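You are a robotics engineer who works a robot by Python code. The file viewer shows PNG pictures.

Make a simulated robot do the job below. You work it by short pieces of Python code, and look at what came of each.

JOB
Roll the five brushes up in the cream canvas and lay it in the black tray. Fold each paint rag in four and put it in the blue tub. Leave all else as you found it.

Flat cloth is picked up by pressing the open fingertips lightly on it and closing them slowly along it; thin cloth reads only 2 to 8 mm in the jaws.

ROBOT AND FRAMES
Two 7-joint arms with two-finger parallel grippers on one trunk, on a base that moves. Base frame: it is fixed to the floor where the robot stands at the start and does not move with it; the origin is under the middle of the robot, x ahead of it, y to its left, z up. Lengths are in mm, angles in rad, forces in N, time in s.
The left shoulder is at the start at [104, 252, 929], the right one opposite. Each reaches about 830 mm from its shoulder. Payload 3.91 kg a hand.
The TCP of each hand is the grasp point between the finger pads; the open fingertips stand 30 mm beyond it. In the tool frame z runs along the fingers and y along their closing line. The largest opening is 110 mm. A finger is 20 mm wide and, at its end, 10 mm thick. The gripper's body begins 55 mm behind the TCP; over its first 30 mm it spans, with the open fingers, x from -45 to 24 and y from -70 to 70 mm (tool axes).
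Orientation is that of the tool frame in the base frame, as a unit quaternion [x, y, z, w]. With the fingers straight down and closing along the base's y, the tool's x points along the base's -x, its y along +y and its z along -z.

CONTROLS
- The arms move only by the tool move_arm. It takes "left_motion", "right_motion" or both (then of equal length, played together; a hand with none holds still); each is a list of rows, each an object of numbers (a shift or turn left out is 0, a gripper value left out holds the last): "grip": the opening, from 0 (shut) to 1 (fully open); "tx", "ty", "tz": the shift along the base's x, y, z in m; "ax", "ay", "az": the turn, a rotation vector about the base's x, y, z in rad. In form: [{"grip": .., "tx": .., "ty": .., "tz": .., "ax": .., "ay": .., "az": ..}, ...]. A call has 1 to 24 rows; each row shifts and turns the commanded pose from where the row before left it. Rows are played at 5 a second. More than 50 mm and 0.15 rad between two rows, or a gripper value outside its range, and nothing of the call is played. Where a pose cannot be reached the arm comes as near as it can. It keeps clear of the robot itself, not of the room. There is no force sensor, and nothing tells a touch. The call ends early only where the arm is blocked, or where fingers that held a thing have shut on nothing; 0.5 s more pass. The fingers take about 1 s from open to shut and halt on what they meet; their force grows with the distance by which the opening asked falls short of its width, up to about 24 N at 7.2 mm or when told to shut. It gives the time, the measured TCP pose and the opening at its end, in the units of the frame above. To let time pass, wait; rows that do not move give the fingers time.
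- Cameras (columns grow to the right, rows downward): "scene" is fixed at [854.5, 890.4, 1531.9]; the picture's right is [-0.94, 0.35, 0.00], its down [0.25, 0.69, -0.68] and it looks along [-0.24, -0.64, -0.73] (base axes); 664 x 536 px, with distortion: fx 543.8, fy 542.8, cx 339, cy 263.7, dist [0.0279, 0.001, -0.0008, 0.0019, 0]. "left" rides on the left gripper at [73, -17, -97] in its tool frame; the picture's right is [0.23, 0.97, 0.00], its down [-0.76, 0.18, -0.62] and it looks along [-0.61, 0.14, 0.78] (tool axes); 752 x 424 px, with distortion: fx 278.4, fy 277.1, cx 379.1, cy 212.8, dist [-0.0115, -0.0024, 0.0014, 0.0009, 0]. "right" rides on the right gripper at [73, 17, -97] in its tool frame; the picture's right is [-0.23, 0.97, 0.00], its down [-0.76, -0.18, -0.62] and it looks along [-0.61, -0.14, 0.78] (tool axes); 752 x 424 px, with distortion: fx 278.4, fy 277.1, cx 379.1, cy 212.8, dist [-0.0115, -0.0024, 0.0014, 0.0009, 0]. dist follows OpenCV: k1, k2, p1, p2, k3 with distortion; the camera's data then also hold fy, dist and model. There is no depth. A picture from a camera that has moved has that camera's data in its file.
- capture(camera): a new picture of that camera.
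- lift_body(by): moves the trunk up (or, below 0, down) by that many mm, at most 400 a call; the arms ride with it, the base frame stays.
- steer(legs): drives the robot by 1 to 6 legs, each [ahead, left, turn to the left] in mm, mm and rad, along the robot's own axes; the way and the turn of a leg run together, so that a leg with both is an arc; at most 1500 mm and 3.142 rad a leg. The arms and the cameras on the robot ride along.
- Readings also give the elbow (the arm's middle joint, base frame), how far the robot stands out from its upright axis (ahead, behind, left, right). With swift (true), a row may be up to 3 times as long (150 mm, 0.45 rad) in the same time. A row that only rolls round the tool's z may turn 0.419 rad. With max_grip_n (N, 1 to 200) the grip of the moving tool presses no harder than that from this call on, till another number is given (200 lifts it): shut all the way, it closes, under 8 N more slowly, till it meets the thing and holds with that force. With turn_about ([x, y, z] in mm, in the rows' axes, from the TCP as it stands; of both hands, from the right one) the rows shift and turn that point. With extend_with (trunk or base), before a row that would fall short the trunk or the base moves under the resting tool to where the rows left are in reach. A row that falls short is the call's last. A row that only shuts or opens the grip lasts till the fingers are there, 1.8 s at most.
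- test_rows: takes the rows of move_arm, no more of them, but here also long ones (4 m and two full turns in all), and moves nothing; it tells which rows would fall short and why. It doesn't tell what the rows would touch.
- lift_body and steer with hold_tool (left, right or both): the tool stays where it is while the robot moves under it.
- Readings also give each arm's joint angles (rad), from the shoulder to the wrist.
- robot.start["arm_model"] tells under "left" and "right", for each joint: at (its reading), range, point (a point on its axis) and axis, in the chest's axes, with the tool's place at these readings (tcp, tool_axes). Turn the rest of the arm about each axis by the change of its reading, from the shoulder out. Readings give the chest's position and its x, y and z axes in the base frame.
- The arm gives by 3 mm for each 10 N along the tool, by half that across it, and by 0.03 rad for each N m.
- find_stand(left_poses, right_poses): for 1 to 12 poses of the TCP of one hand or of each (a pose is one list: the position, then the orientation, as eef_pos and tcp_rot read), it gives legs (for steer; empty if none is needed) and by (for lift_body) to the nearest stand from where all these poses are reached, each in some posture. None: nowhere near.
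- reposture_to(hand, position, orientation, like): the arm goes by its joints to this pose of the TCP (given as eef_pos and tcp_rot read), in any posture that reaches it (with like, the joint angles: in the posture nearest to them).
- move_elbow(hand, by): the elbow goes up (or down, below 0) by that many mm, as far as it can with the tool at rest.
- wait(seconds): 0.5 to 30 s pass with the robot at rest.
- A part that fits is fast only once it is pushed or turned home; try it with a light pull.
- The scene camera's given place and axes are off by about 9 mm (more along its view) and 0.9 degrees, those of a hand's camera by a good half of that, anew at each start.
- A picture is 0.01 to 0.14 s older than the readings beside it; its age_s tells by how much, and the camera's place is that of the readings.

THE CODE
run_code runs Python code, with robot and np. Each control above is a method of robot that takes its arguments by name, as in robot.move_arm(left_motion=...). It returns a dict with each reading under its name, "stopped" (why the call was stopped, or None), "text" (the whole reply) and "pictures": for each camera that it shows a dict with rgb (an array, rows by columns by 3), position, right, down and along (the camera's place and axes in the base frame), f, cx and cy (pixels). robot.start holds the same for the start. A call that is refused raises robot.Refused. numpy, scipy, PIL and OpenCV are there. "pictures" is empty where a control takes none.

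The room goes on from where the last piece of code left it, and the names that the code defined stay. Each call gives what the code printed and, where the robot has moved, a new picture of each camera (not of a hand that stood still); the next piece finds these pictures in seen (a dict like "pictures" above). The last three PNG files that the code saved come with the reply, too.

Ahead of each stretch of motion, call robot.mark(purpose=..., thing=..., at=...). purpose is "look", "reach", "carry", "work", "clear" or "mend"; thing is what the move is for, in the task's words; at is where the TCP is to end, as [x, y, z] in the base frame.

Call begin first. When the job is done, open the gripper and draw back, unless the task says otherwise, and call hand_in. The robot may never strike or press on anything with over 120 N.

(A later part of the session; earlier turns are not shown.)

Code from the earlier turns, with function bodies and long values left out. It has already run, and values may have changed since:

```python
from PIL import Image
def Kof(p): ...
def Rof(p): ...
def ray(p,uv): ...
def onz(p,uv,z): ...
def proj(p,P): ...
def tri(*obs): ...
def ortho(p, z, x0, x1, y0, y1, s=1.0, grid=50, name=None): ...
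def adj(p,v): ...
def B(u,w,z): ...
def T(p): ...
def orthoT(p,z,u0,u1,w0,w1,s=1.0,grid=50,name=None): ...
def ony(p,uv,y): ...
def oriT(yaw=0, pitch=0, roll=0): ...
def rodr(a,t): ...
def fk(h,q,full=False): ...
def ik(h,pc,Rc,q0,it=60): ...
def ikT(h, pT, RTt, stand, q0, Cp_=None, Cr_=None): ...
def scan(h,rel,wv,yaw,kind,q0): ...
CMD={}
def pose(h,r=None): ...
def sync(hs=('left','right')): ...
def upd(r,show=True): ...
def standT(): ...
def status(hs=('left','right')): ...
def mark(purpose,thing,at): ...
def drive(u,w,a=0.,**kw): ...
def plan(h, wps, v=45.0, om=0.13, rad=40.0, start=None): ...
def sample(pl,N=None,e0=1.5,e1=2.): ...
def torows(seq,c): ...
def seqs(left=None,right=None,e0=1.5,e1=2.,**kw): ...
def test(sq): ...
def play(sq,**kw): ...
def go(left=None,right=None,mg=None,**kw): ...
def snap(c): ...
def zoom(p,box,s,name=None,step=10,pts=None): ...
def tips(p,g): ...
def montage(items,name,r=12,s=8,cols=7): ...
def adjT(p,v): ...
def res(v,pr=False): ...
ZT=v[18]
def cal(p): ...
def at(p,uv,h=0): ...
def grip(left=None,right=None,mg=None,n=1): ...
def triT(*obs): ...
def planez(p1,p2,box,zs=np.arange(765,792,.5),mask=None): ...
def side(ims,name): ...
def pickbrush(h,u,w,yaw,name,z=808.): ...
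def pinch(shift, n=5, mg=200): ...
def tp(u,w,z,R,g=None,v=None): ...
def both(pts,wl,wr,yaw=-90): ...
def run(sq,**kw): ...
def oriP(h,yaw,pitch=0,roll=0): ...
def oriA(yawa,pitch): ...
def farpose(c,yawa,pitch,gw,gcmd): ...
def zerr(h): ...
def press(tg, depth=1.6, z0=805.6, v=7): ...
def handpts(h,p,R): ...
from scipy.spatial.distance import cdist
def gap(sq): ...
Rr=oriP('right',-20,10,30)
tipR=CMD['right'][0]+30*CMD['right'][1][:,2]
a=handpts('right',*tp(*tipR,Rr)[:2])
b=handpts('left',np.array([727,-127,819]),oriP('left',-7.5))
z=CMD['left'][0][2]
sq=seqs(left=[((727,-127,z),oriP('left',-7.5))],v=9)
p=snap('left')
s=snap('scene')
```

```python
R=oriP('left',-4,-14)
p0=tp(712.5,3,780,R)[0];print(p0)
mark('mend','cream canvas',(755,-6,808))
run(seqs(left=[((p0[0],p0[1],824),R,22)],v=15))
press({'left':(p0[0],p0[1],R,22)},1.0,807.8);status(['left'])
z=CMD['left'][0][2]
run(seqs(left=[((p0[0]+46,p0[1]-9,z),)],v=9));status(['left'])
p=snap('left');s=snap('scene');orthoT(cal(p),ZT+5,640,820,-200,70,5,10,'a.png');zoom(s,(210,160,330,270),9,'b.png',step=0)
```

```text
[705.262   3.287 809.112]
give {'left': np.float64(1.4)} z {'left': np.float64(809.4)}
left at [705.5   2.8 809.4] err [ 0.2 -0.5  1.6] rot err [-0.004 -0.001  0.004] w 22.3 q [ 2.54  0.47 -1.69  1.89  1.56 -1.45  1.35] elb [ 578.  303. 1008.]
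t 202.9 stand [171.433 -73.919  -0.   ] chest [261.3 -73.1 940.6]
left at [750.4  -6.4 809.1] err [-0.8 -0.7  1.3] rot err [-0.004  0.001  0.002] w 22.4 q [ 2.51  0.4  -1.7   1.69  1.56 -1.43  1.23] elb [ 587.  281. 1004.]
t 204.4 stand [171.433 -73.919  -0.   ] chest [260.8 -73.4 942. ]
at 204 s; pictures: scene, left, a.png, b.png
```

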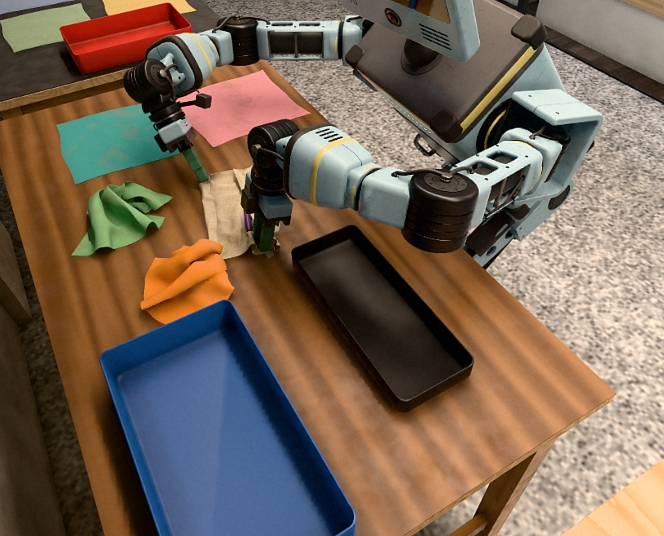

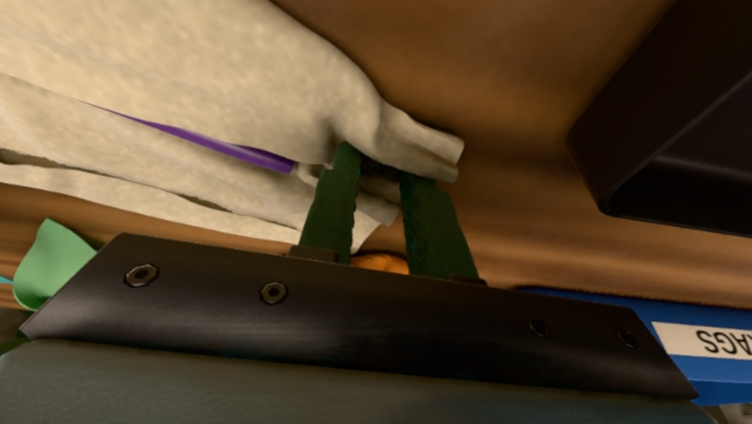

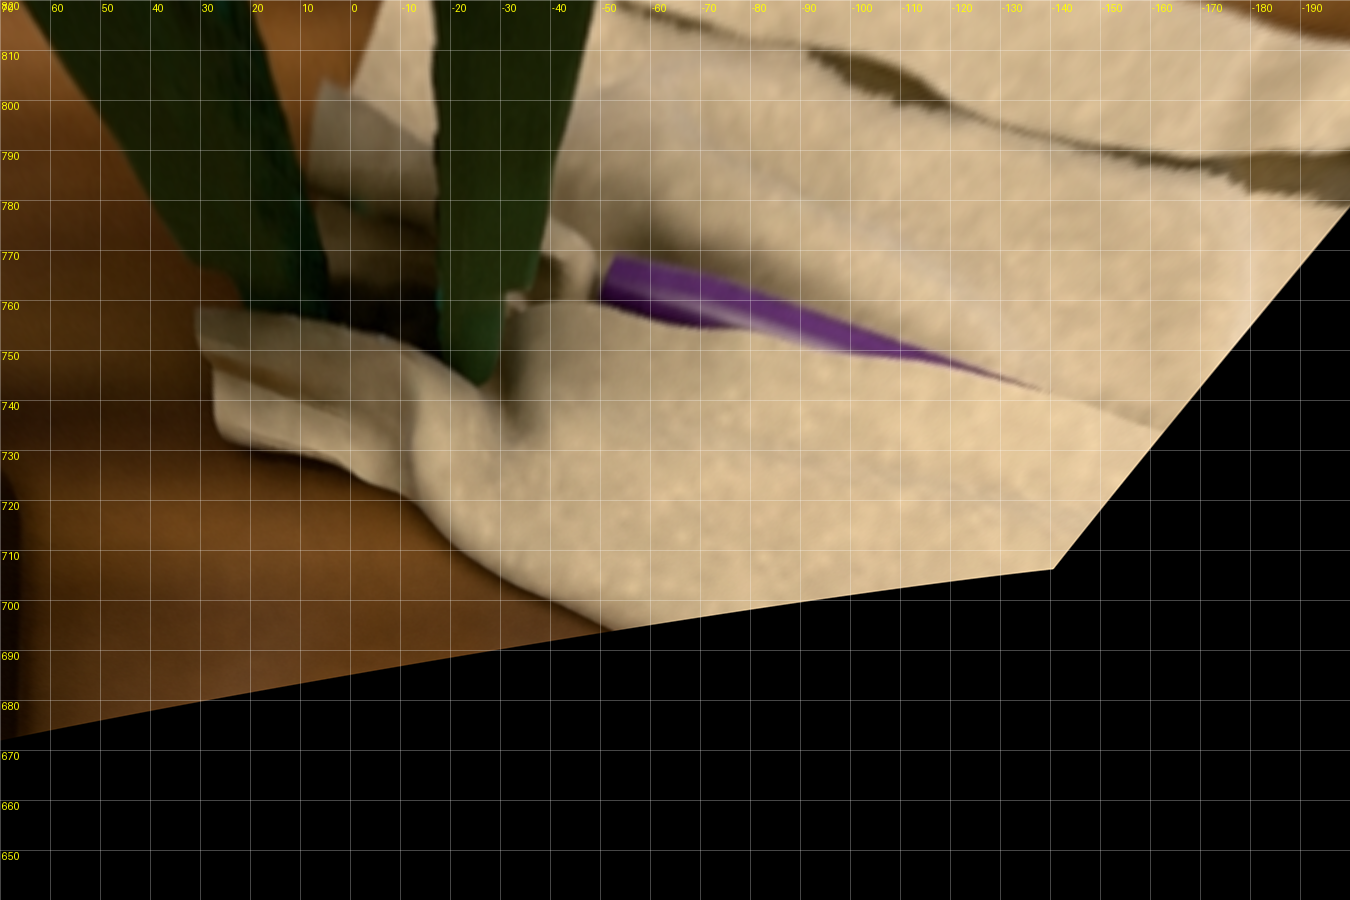

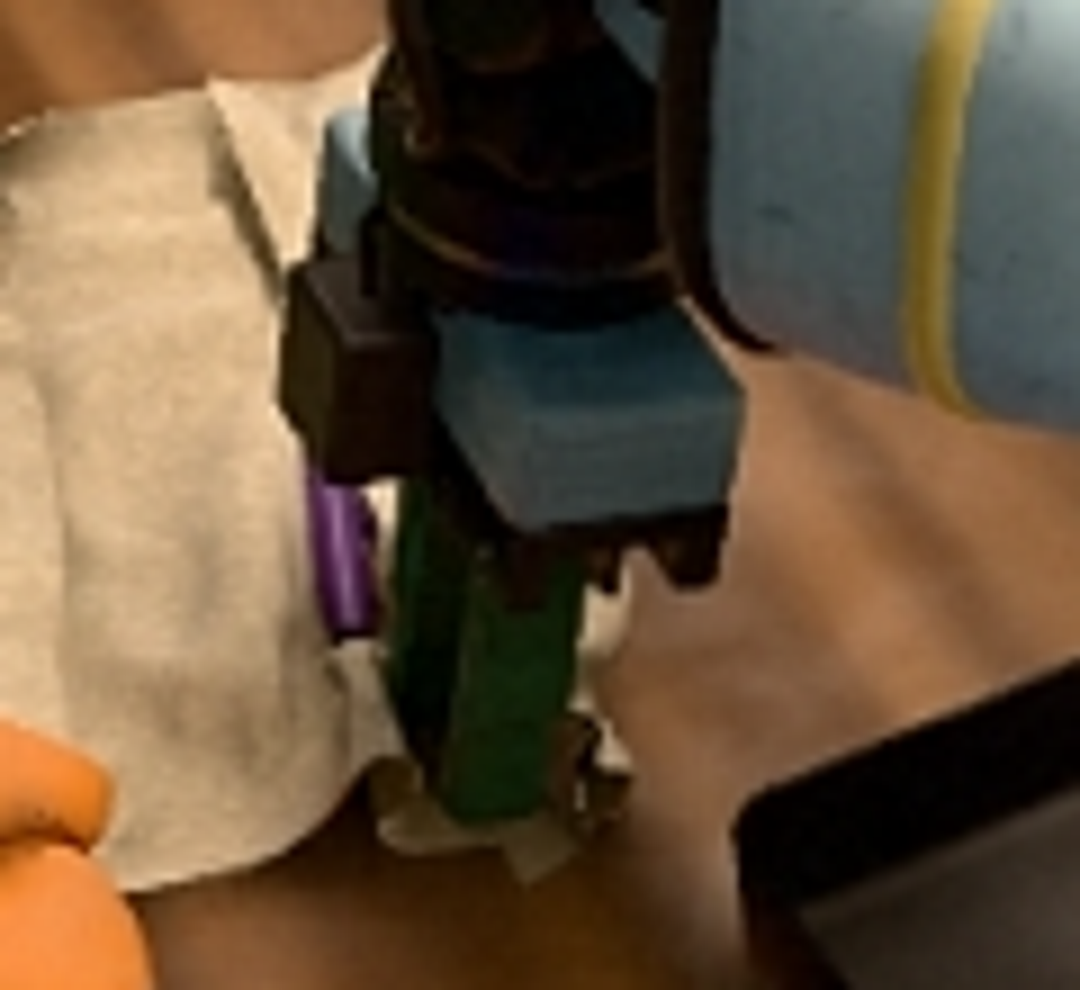

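```python
mark('mend','cream canvas',(712,2,808))
run(seqs(left=[((p0[0]+4,p0[1]-1,z),)],v=12));status(['left'])
mark('mend','cream canvas',(815,-22,850))
run(seqs(left=[((p0[0]+8,p0[1]-1,845),),((815,-22,850),oriP('left',-14),26)],v=30,rad=20));status(['left'])
p=snap('left');s=snap('scene');q=snap('right');orthoT(cal(p),ZT+3,700,880,-200,70,5,10,'a.png');orthoT(cal(q),ZT+5,640,880,-280,70,4,10,'b.png')
```

```text
left at [709.7   1.6 809.4] err [ 0.4 -0.7  1.6] rot err [-0.004 -0.003  0.002] w 22.4 q [ 2.52  0.47 -1.68  1.87  1.55 -1.45  1.34] elb [ 578.  301. 1006.]
t 205.9 stand [171.414 -74.018  -0.   ] chest [260.9 -73.5 942. ]
left at [814.9 -22.3 850.9] err [-0.1 -0.3  0.9] rot err [-0.003 -0.002 -0.005] w 25.3 q [ 2.49  0.16 -1.61  1.05  1.78 -1.67  0.65] elb [ 603.  200. 1002.]
t 208.2 stand [171.414 -74.018  -0.   ] chest [261.1 -73.4 941.7]
at 208 s; pictures: scene, left, a.png, b.png
```

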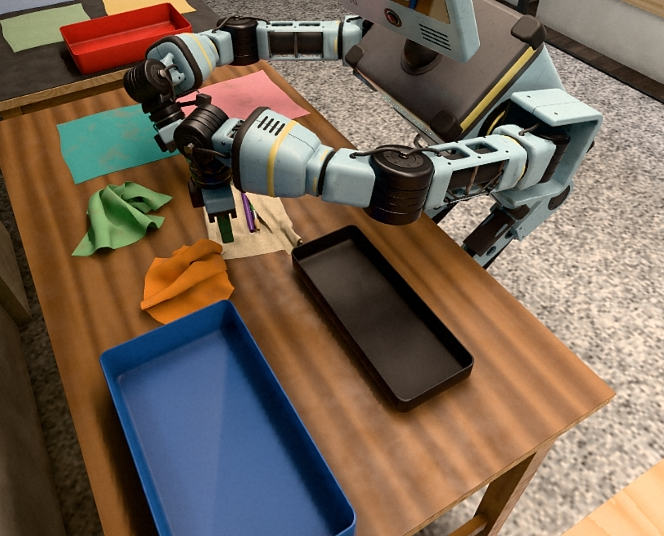

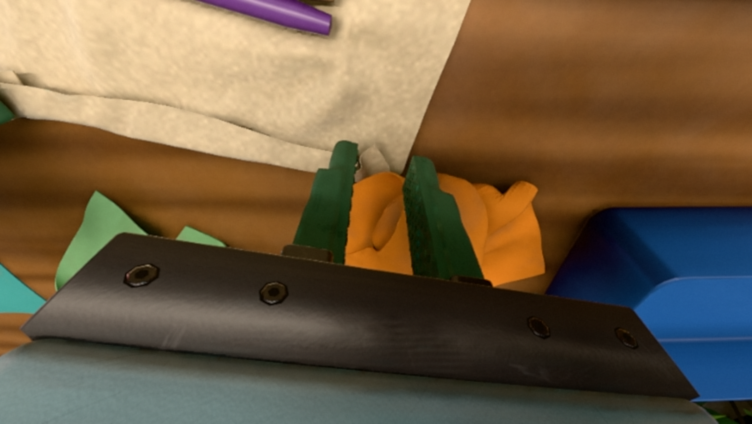

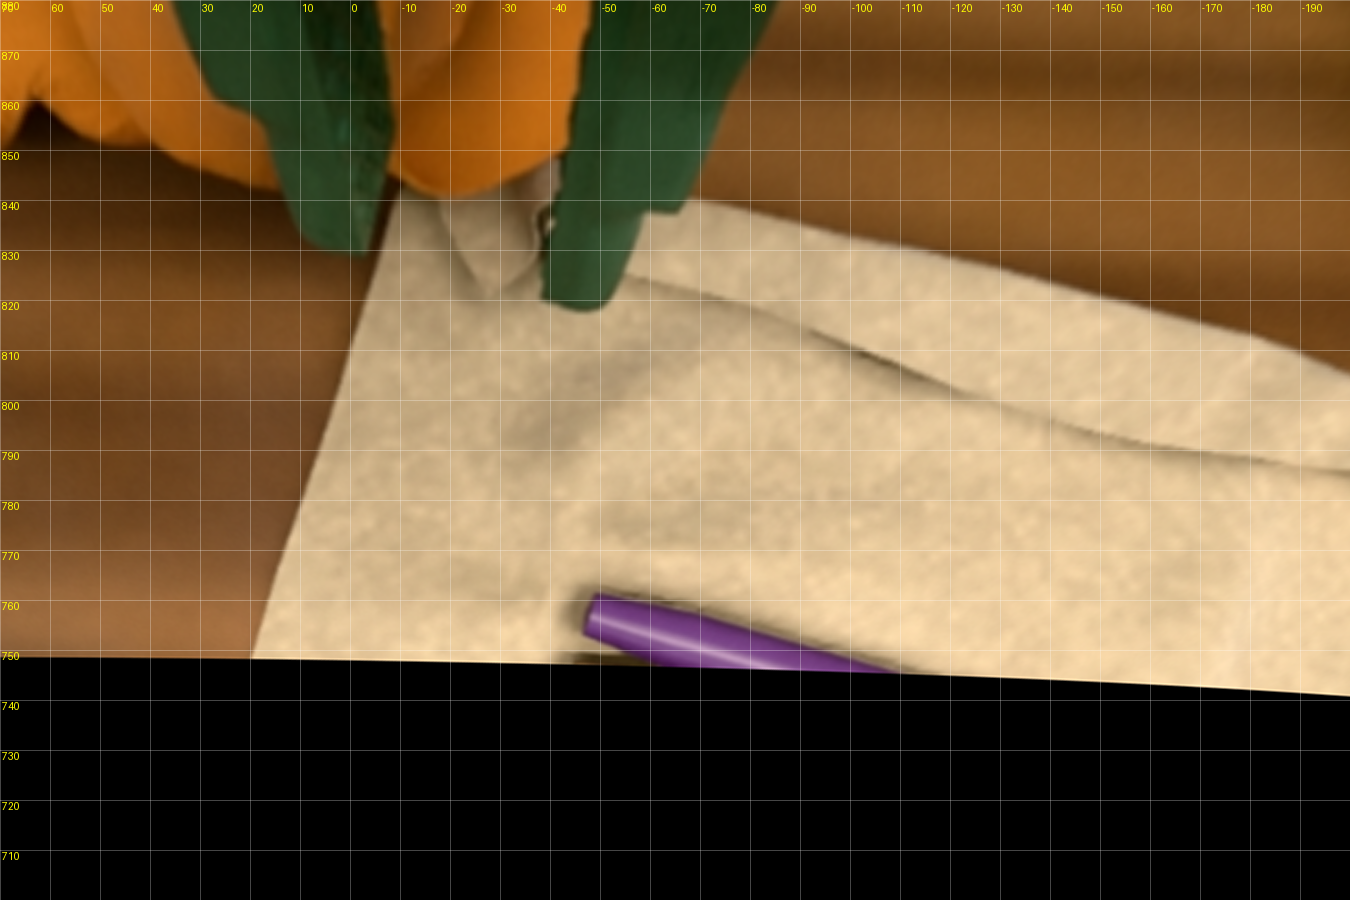

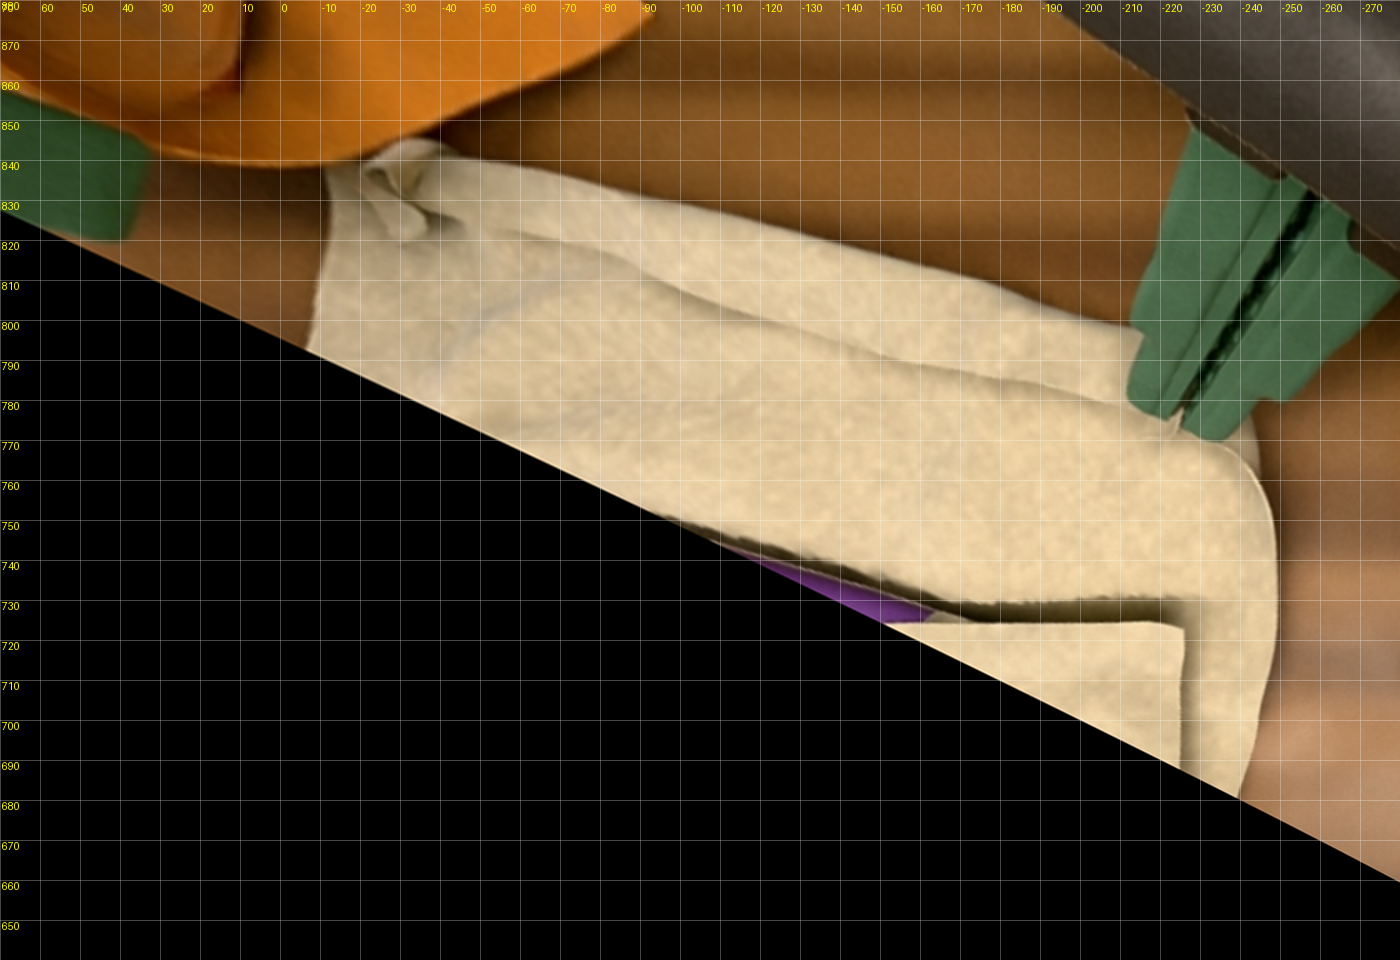

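```python
mark('mend','cream canvas',(828,-64,806))
sq=seqs(left=[((827,-62,830),oriP('left',-13),26)],v=20);print(gap(sq));run(sq)
press({'left':(827.5,-64,oriP('left',-13),26)},1.2,806);status(['left'])
pinch({'left':(-1.5,-7,0)},n=5);status()
p=snap('left');q=snap('right');side([zoom(p,(270,60,490,270),3.5,step=0),zoom(q,(480,0,720,200),3.5,step=0)],'a.png')
```

```text
79
give {'left': np.float64(0.7)} z {'left': np.float64(807.0)}
left at [827.6 -65.1 807. ] err [ 0.1 -1.1  1. ] rot err [-0.003 -0.002 -0.004] w 25.3 q [ 2.42  0.01 -1.64  0.88  1.74 -1.61  0.64] elb [607. 152. 978.]
t 210.6 stand [171.414 -74.018  -0.   ] chest [260.9 -73.4 942.2]
left at [826.  -71.  806.9] err [0.  0.  0.9] rot err [-0.003 -0.002 -0.002] w 1.7 q [ 2.41 -0.   -1.64  0.87  1.74 -1.61  0.64] elb [606. 147. 978.]
right at [ 785.1 -244.6  818. ] err [-0.1  0.2  0.4] rot err [ 0.002 -0.001 -0.002] w 1.7 q [ 2.26  0.64 -1.41  1.31 -1.09  1.54 -2.14] elb [ 560. -501.  934.]
t 211.8 stand [171.433 -73.919  -0.   ] chest [260.9 -73.4 942.1]
at 212 s; pictures: scene, left, a.png
```

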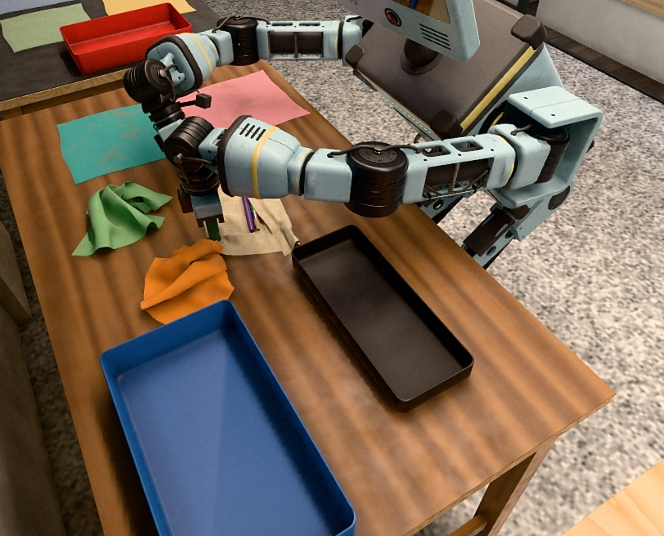

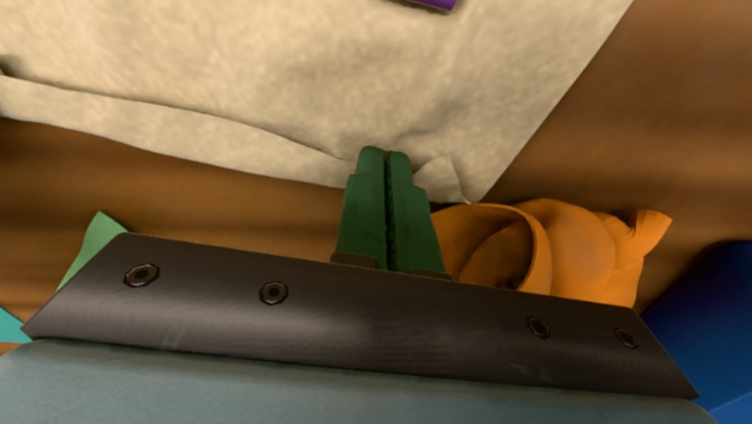

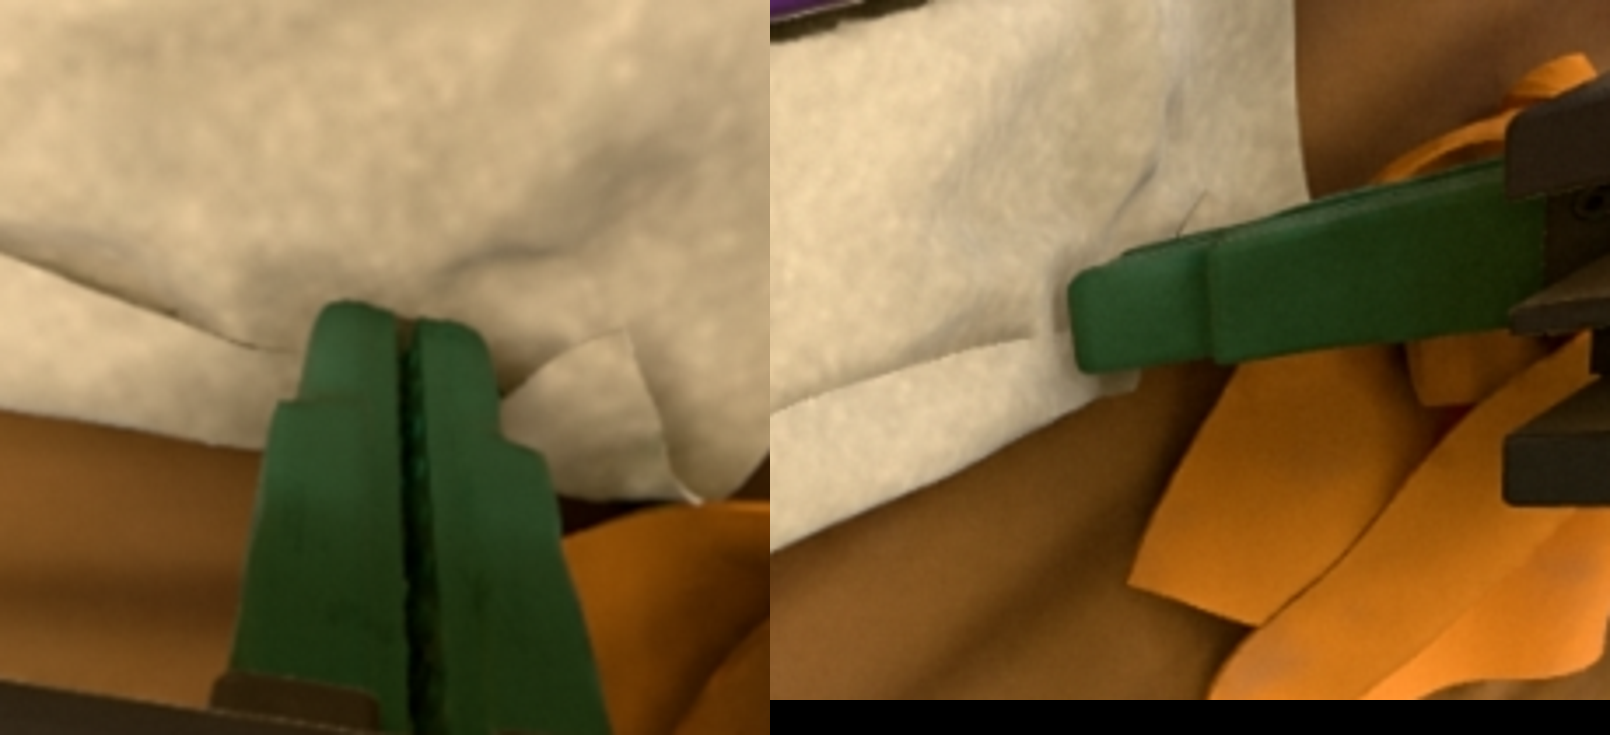

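```python
f=np.array([.965,-.26]);PL=np.array([755,-52.]);PR=np.array([706.7,-210.5])
def arc(pts,Rl,Rr):
    return dict(left=[tp(*(PL+a*f),z,Rl) for a,z in pts],right=[tp(*(PR+(a+3)*f),z+3*(z>830),Rr) for a,z in pts])
sq=seqs(**arc([(68,805),(48,842),(12,864),(-20,862)],oriP('left',-15),oriP('right',-15,0,8)),v=16,rad=20);print(gap(sq))
mark('work','cream canvas',(736,-47,892))
run(sq);status()
p=snap('left');q=snap('right');s=snap('scene')
zoom(s,(210,140,340,270),8,'b.png',step=0)
```

```text
39
left at [736.5 -46.8 892. ] err [ 0.7 -0.3  0. ] rot err [-0.005 -0.001  0.   ] w 1.7 q [ 2.57  0.23 -1.57  1.37  1.87 -1.69  0.91] elb [ 592.  224. 1033.]
right at [ 690.3 -209.7  895.1] err [0.  0.5 0.4] rot err [ 0.003 -0.002 -0.004] w 1.7 q [ 2.55  0.64 -1.48  1.78 -1.24  1.64 -1.7 ] elb [ 547. -502. 1014.]
t 215.0 stand [171.316 -73.999  -0.   ] chest [260.4 -73.3 943.3]
at 215 s; pictures: scene, right, left, b.png
```

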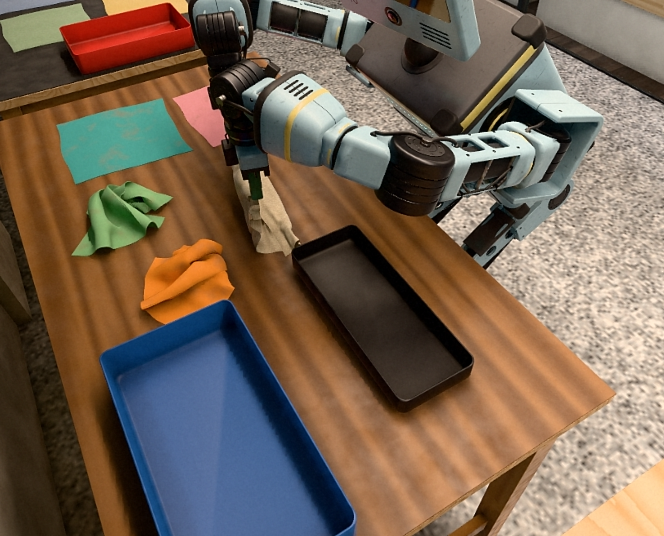

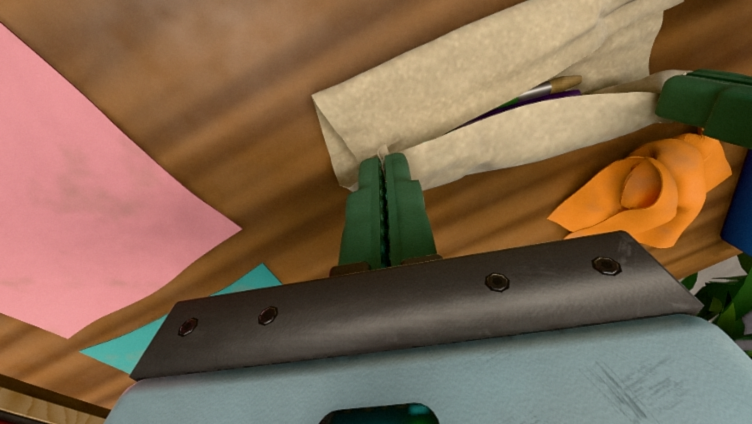

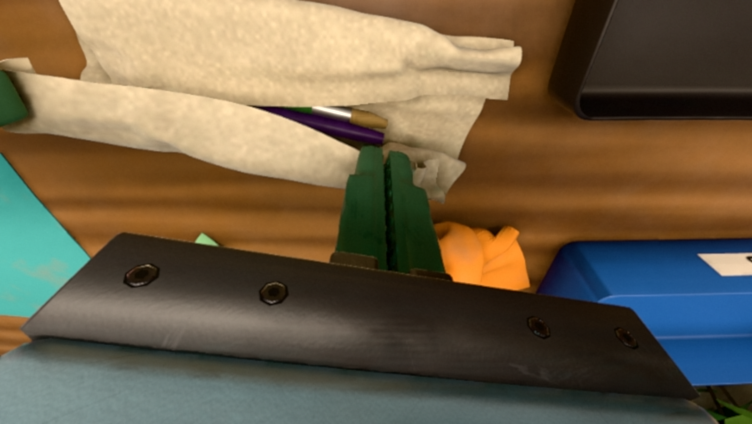

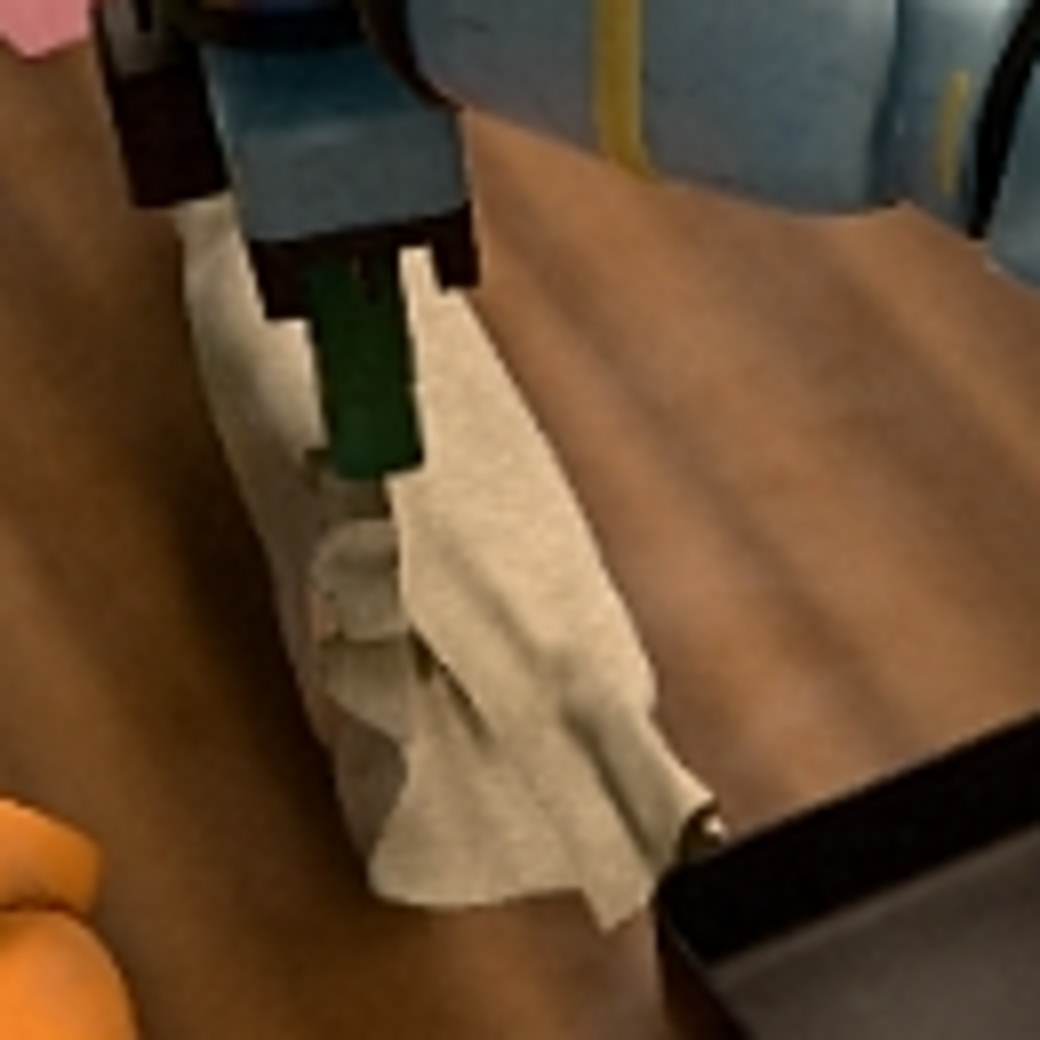

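```python
import inspect
print(status(['left','right']) )
```

```text
left at [736.5 -46.8 892. ] err [ 0.7 -0.3  0. ] rot err [-0.005 -0.001  0.   ] w 1.7 q [ 2.57  0.23 -1.57  1.37  1.87 -1.69  0.91] elb [ 592.  224. 1033.]
right at [ 690.3 -209.7  895.1] err [0.  0.5 0.4] rot err [ 0.003 -0.002 -0.004] w 1.7 q [ 2.55  0.64 -1.48  1.78 -1.24  1.64 -1.7 ] elb [ 547. -502. 1014.]
t 215.0 stand [171.316 -73.999  -0.   ] chest [260.4 -73.3 943.3]
None
at 215 s; pictures: none, as the robot has not moved
```

```python
ps={c:snap(c) for c in ('scene','left','right')}
zoom(ps['scene'],(330,130,530,290),5,'a.png',step=0)
Image.fromarray(ps['left']['rgb']).resize((1316,742),Image.BICUBIC).save('b.png')
Image.fromarray(ps['right']['rgb']).resize((1316,742),Image.BICUBIC).save('c.png')
print(PL,PR,f)
```

```text
[755. -52.] [ 706.7 -210.5] [ 0.965 -0.26 ]
at 215 s; pictures: a.png, b.png, c.png
```

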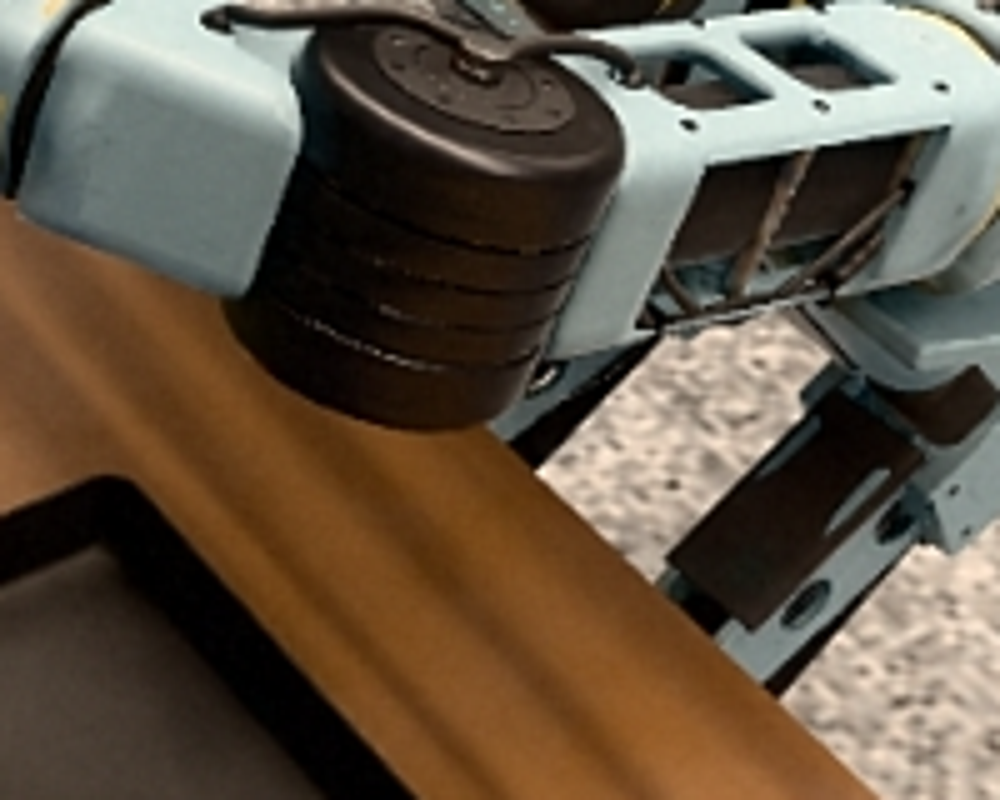

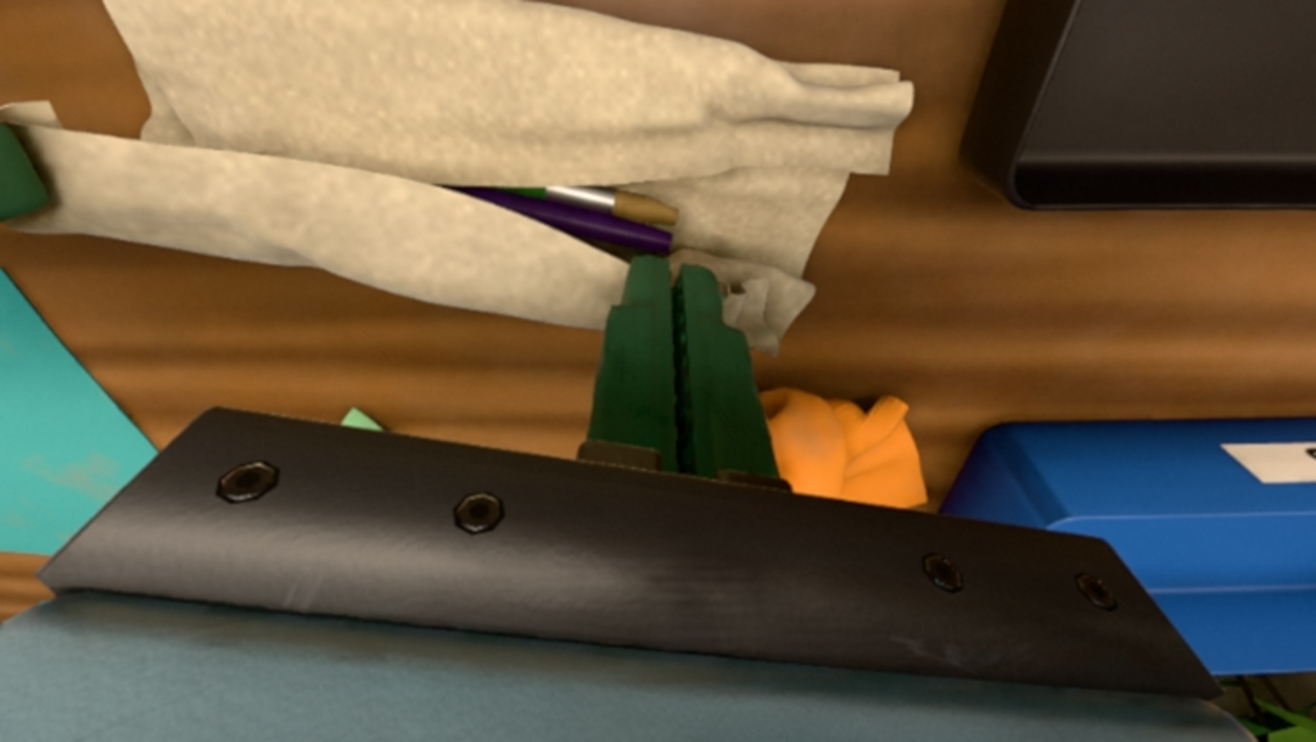

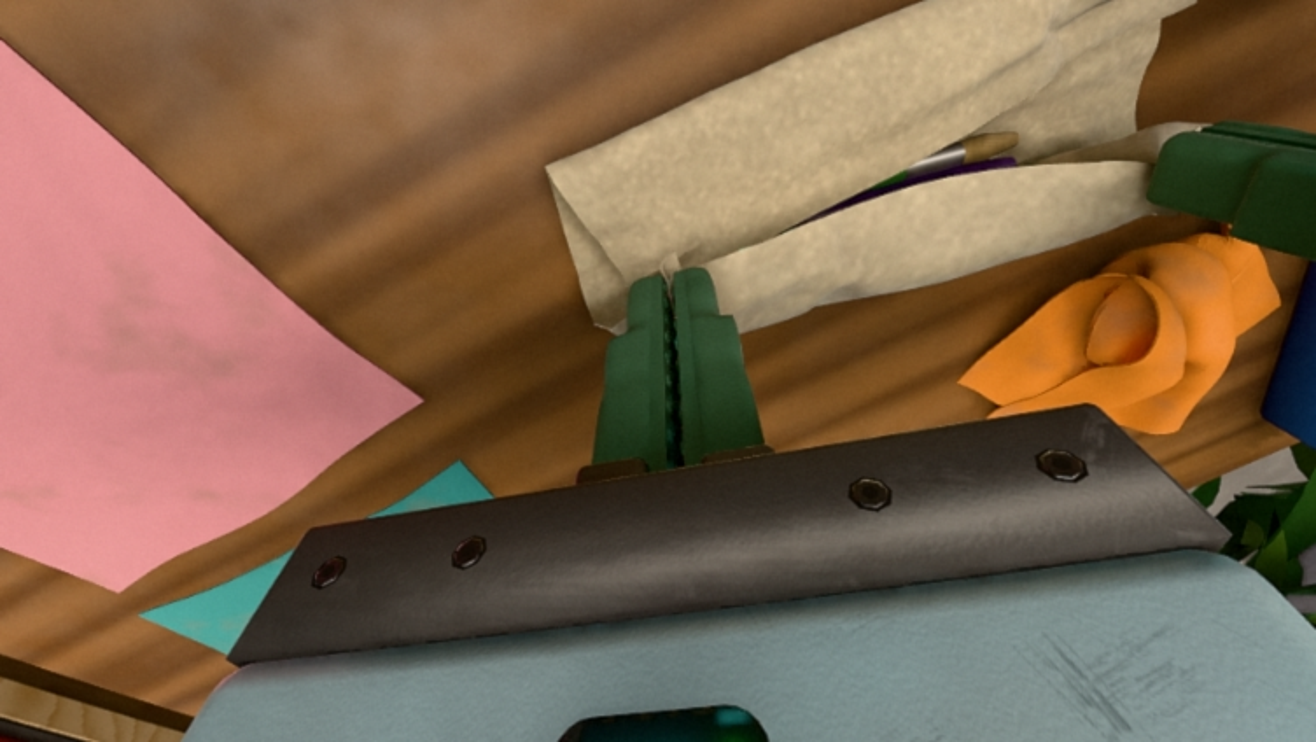

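```python
Image.fromarray(ps['scene']['rgb']).resize((1328,1072),Image.BICUBIC).save('a.png')
```

```text
at 215 s; pictures: a.png
```

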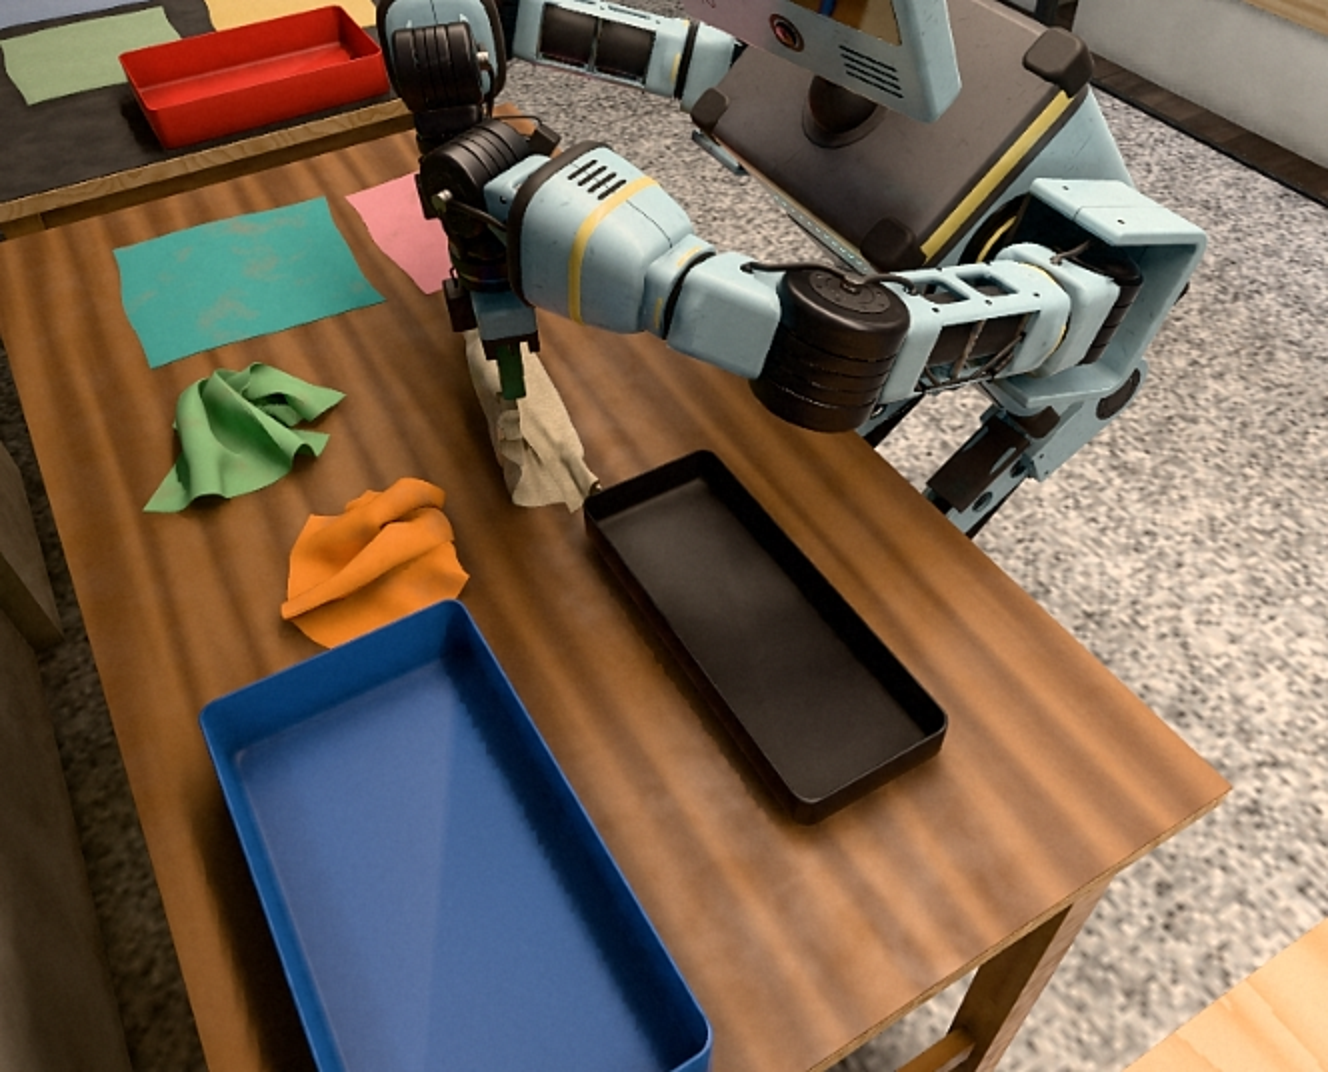

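```python
Rl=CMD['left'][1];Rr=CMD['right'][1]
sq=seqs(**arc([(-45,850),(-70,820),(-88,792)],Rl,Rr),v=16)
print(len(sq['left']),gap(sq))
mark('work','cream canvas',sq['left'][-1][0])
run(sq);status()
ps={c:snap(c) for c in ('scene','left','right')}
zoom(ps['scene'],(190,120,350,280),5,'a.png',step=0)
Image.fromarray(ps['left']['rgb']).resize((1316,742),Image.BICUBIC).save('b.png')
Image.fromarray(ps['right']['rgb']).resize((1316,742),Image.BICUBIC).save('c.png')
```

```text
9 39
left at [670.6 -29.8 822. ] err [ 0.4 -1.   0. ] rot err [-0.005 -0.001  0.002] w 1.7 q [ 2.51  0.37 -1.62  1.77  1.81 -1.55  1.14] elb [ 589.  270. 1007.]
right at [ 624.2 -192.4  821.5] err [-0.5  0.1 -0.2] rot err [-0.002  0.002 -0.004] w 1.7 q [ 2.47  0.69 -1.55  2.09 -1.33  1.49 -1.47] elb [ 545. -515.  986.]
t 217.2 stand [171.316 -73.999  -0.   ] chest [261.3 -73.3 941.3]
at 217 s; pictures: scene, right, left, a.png, b.png, c.png
```

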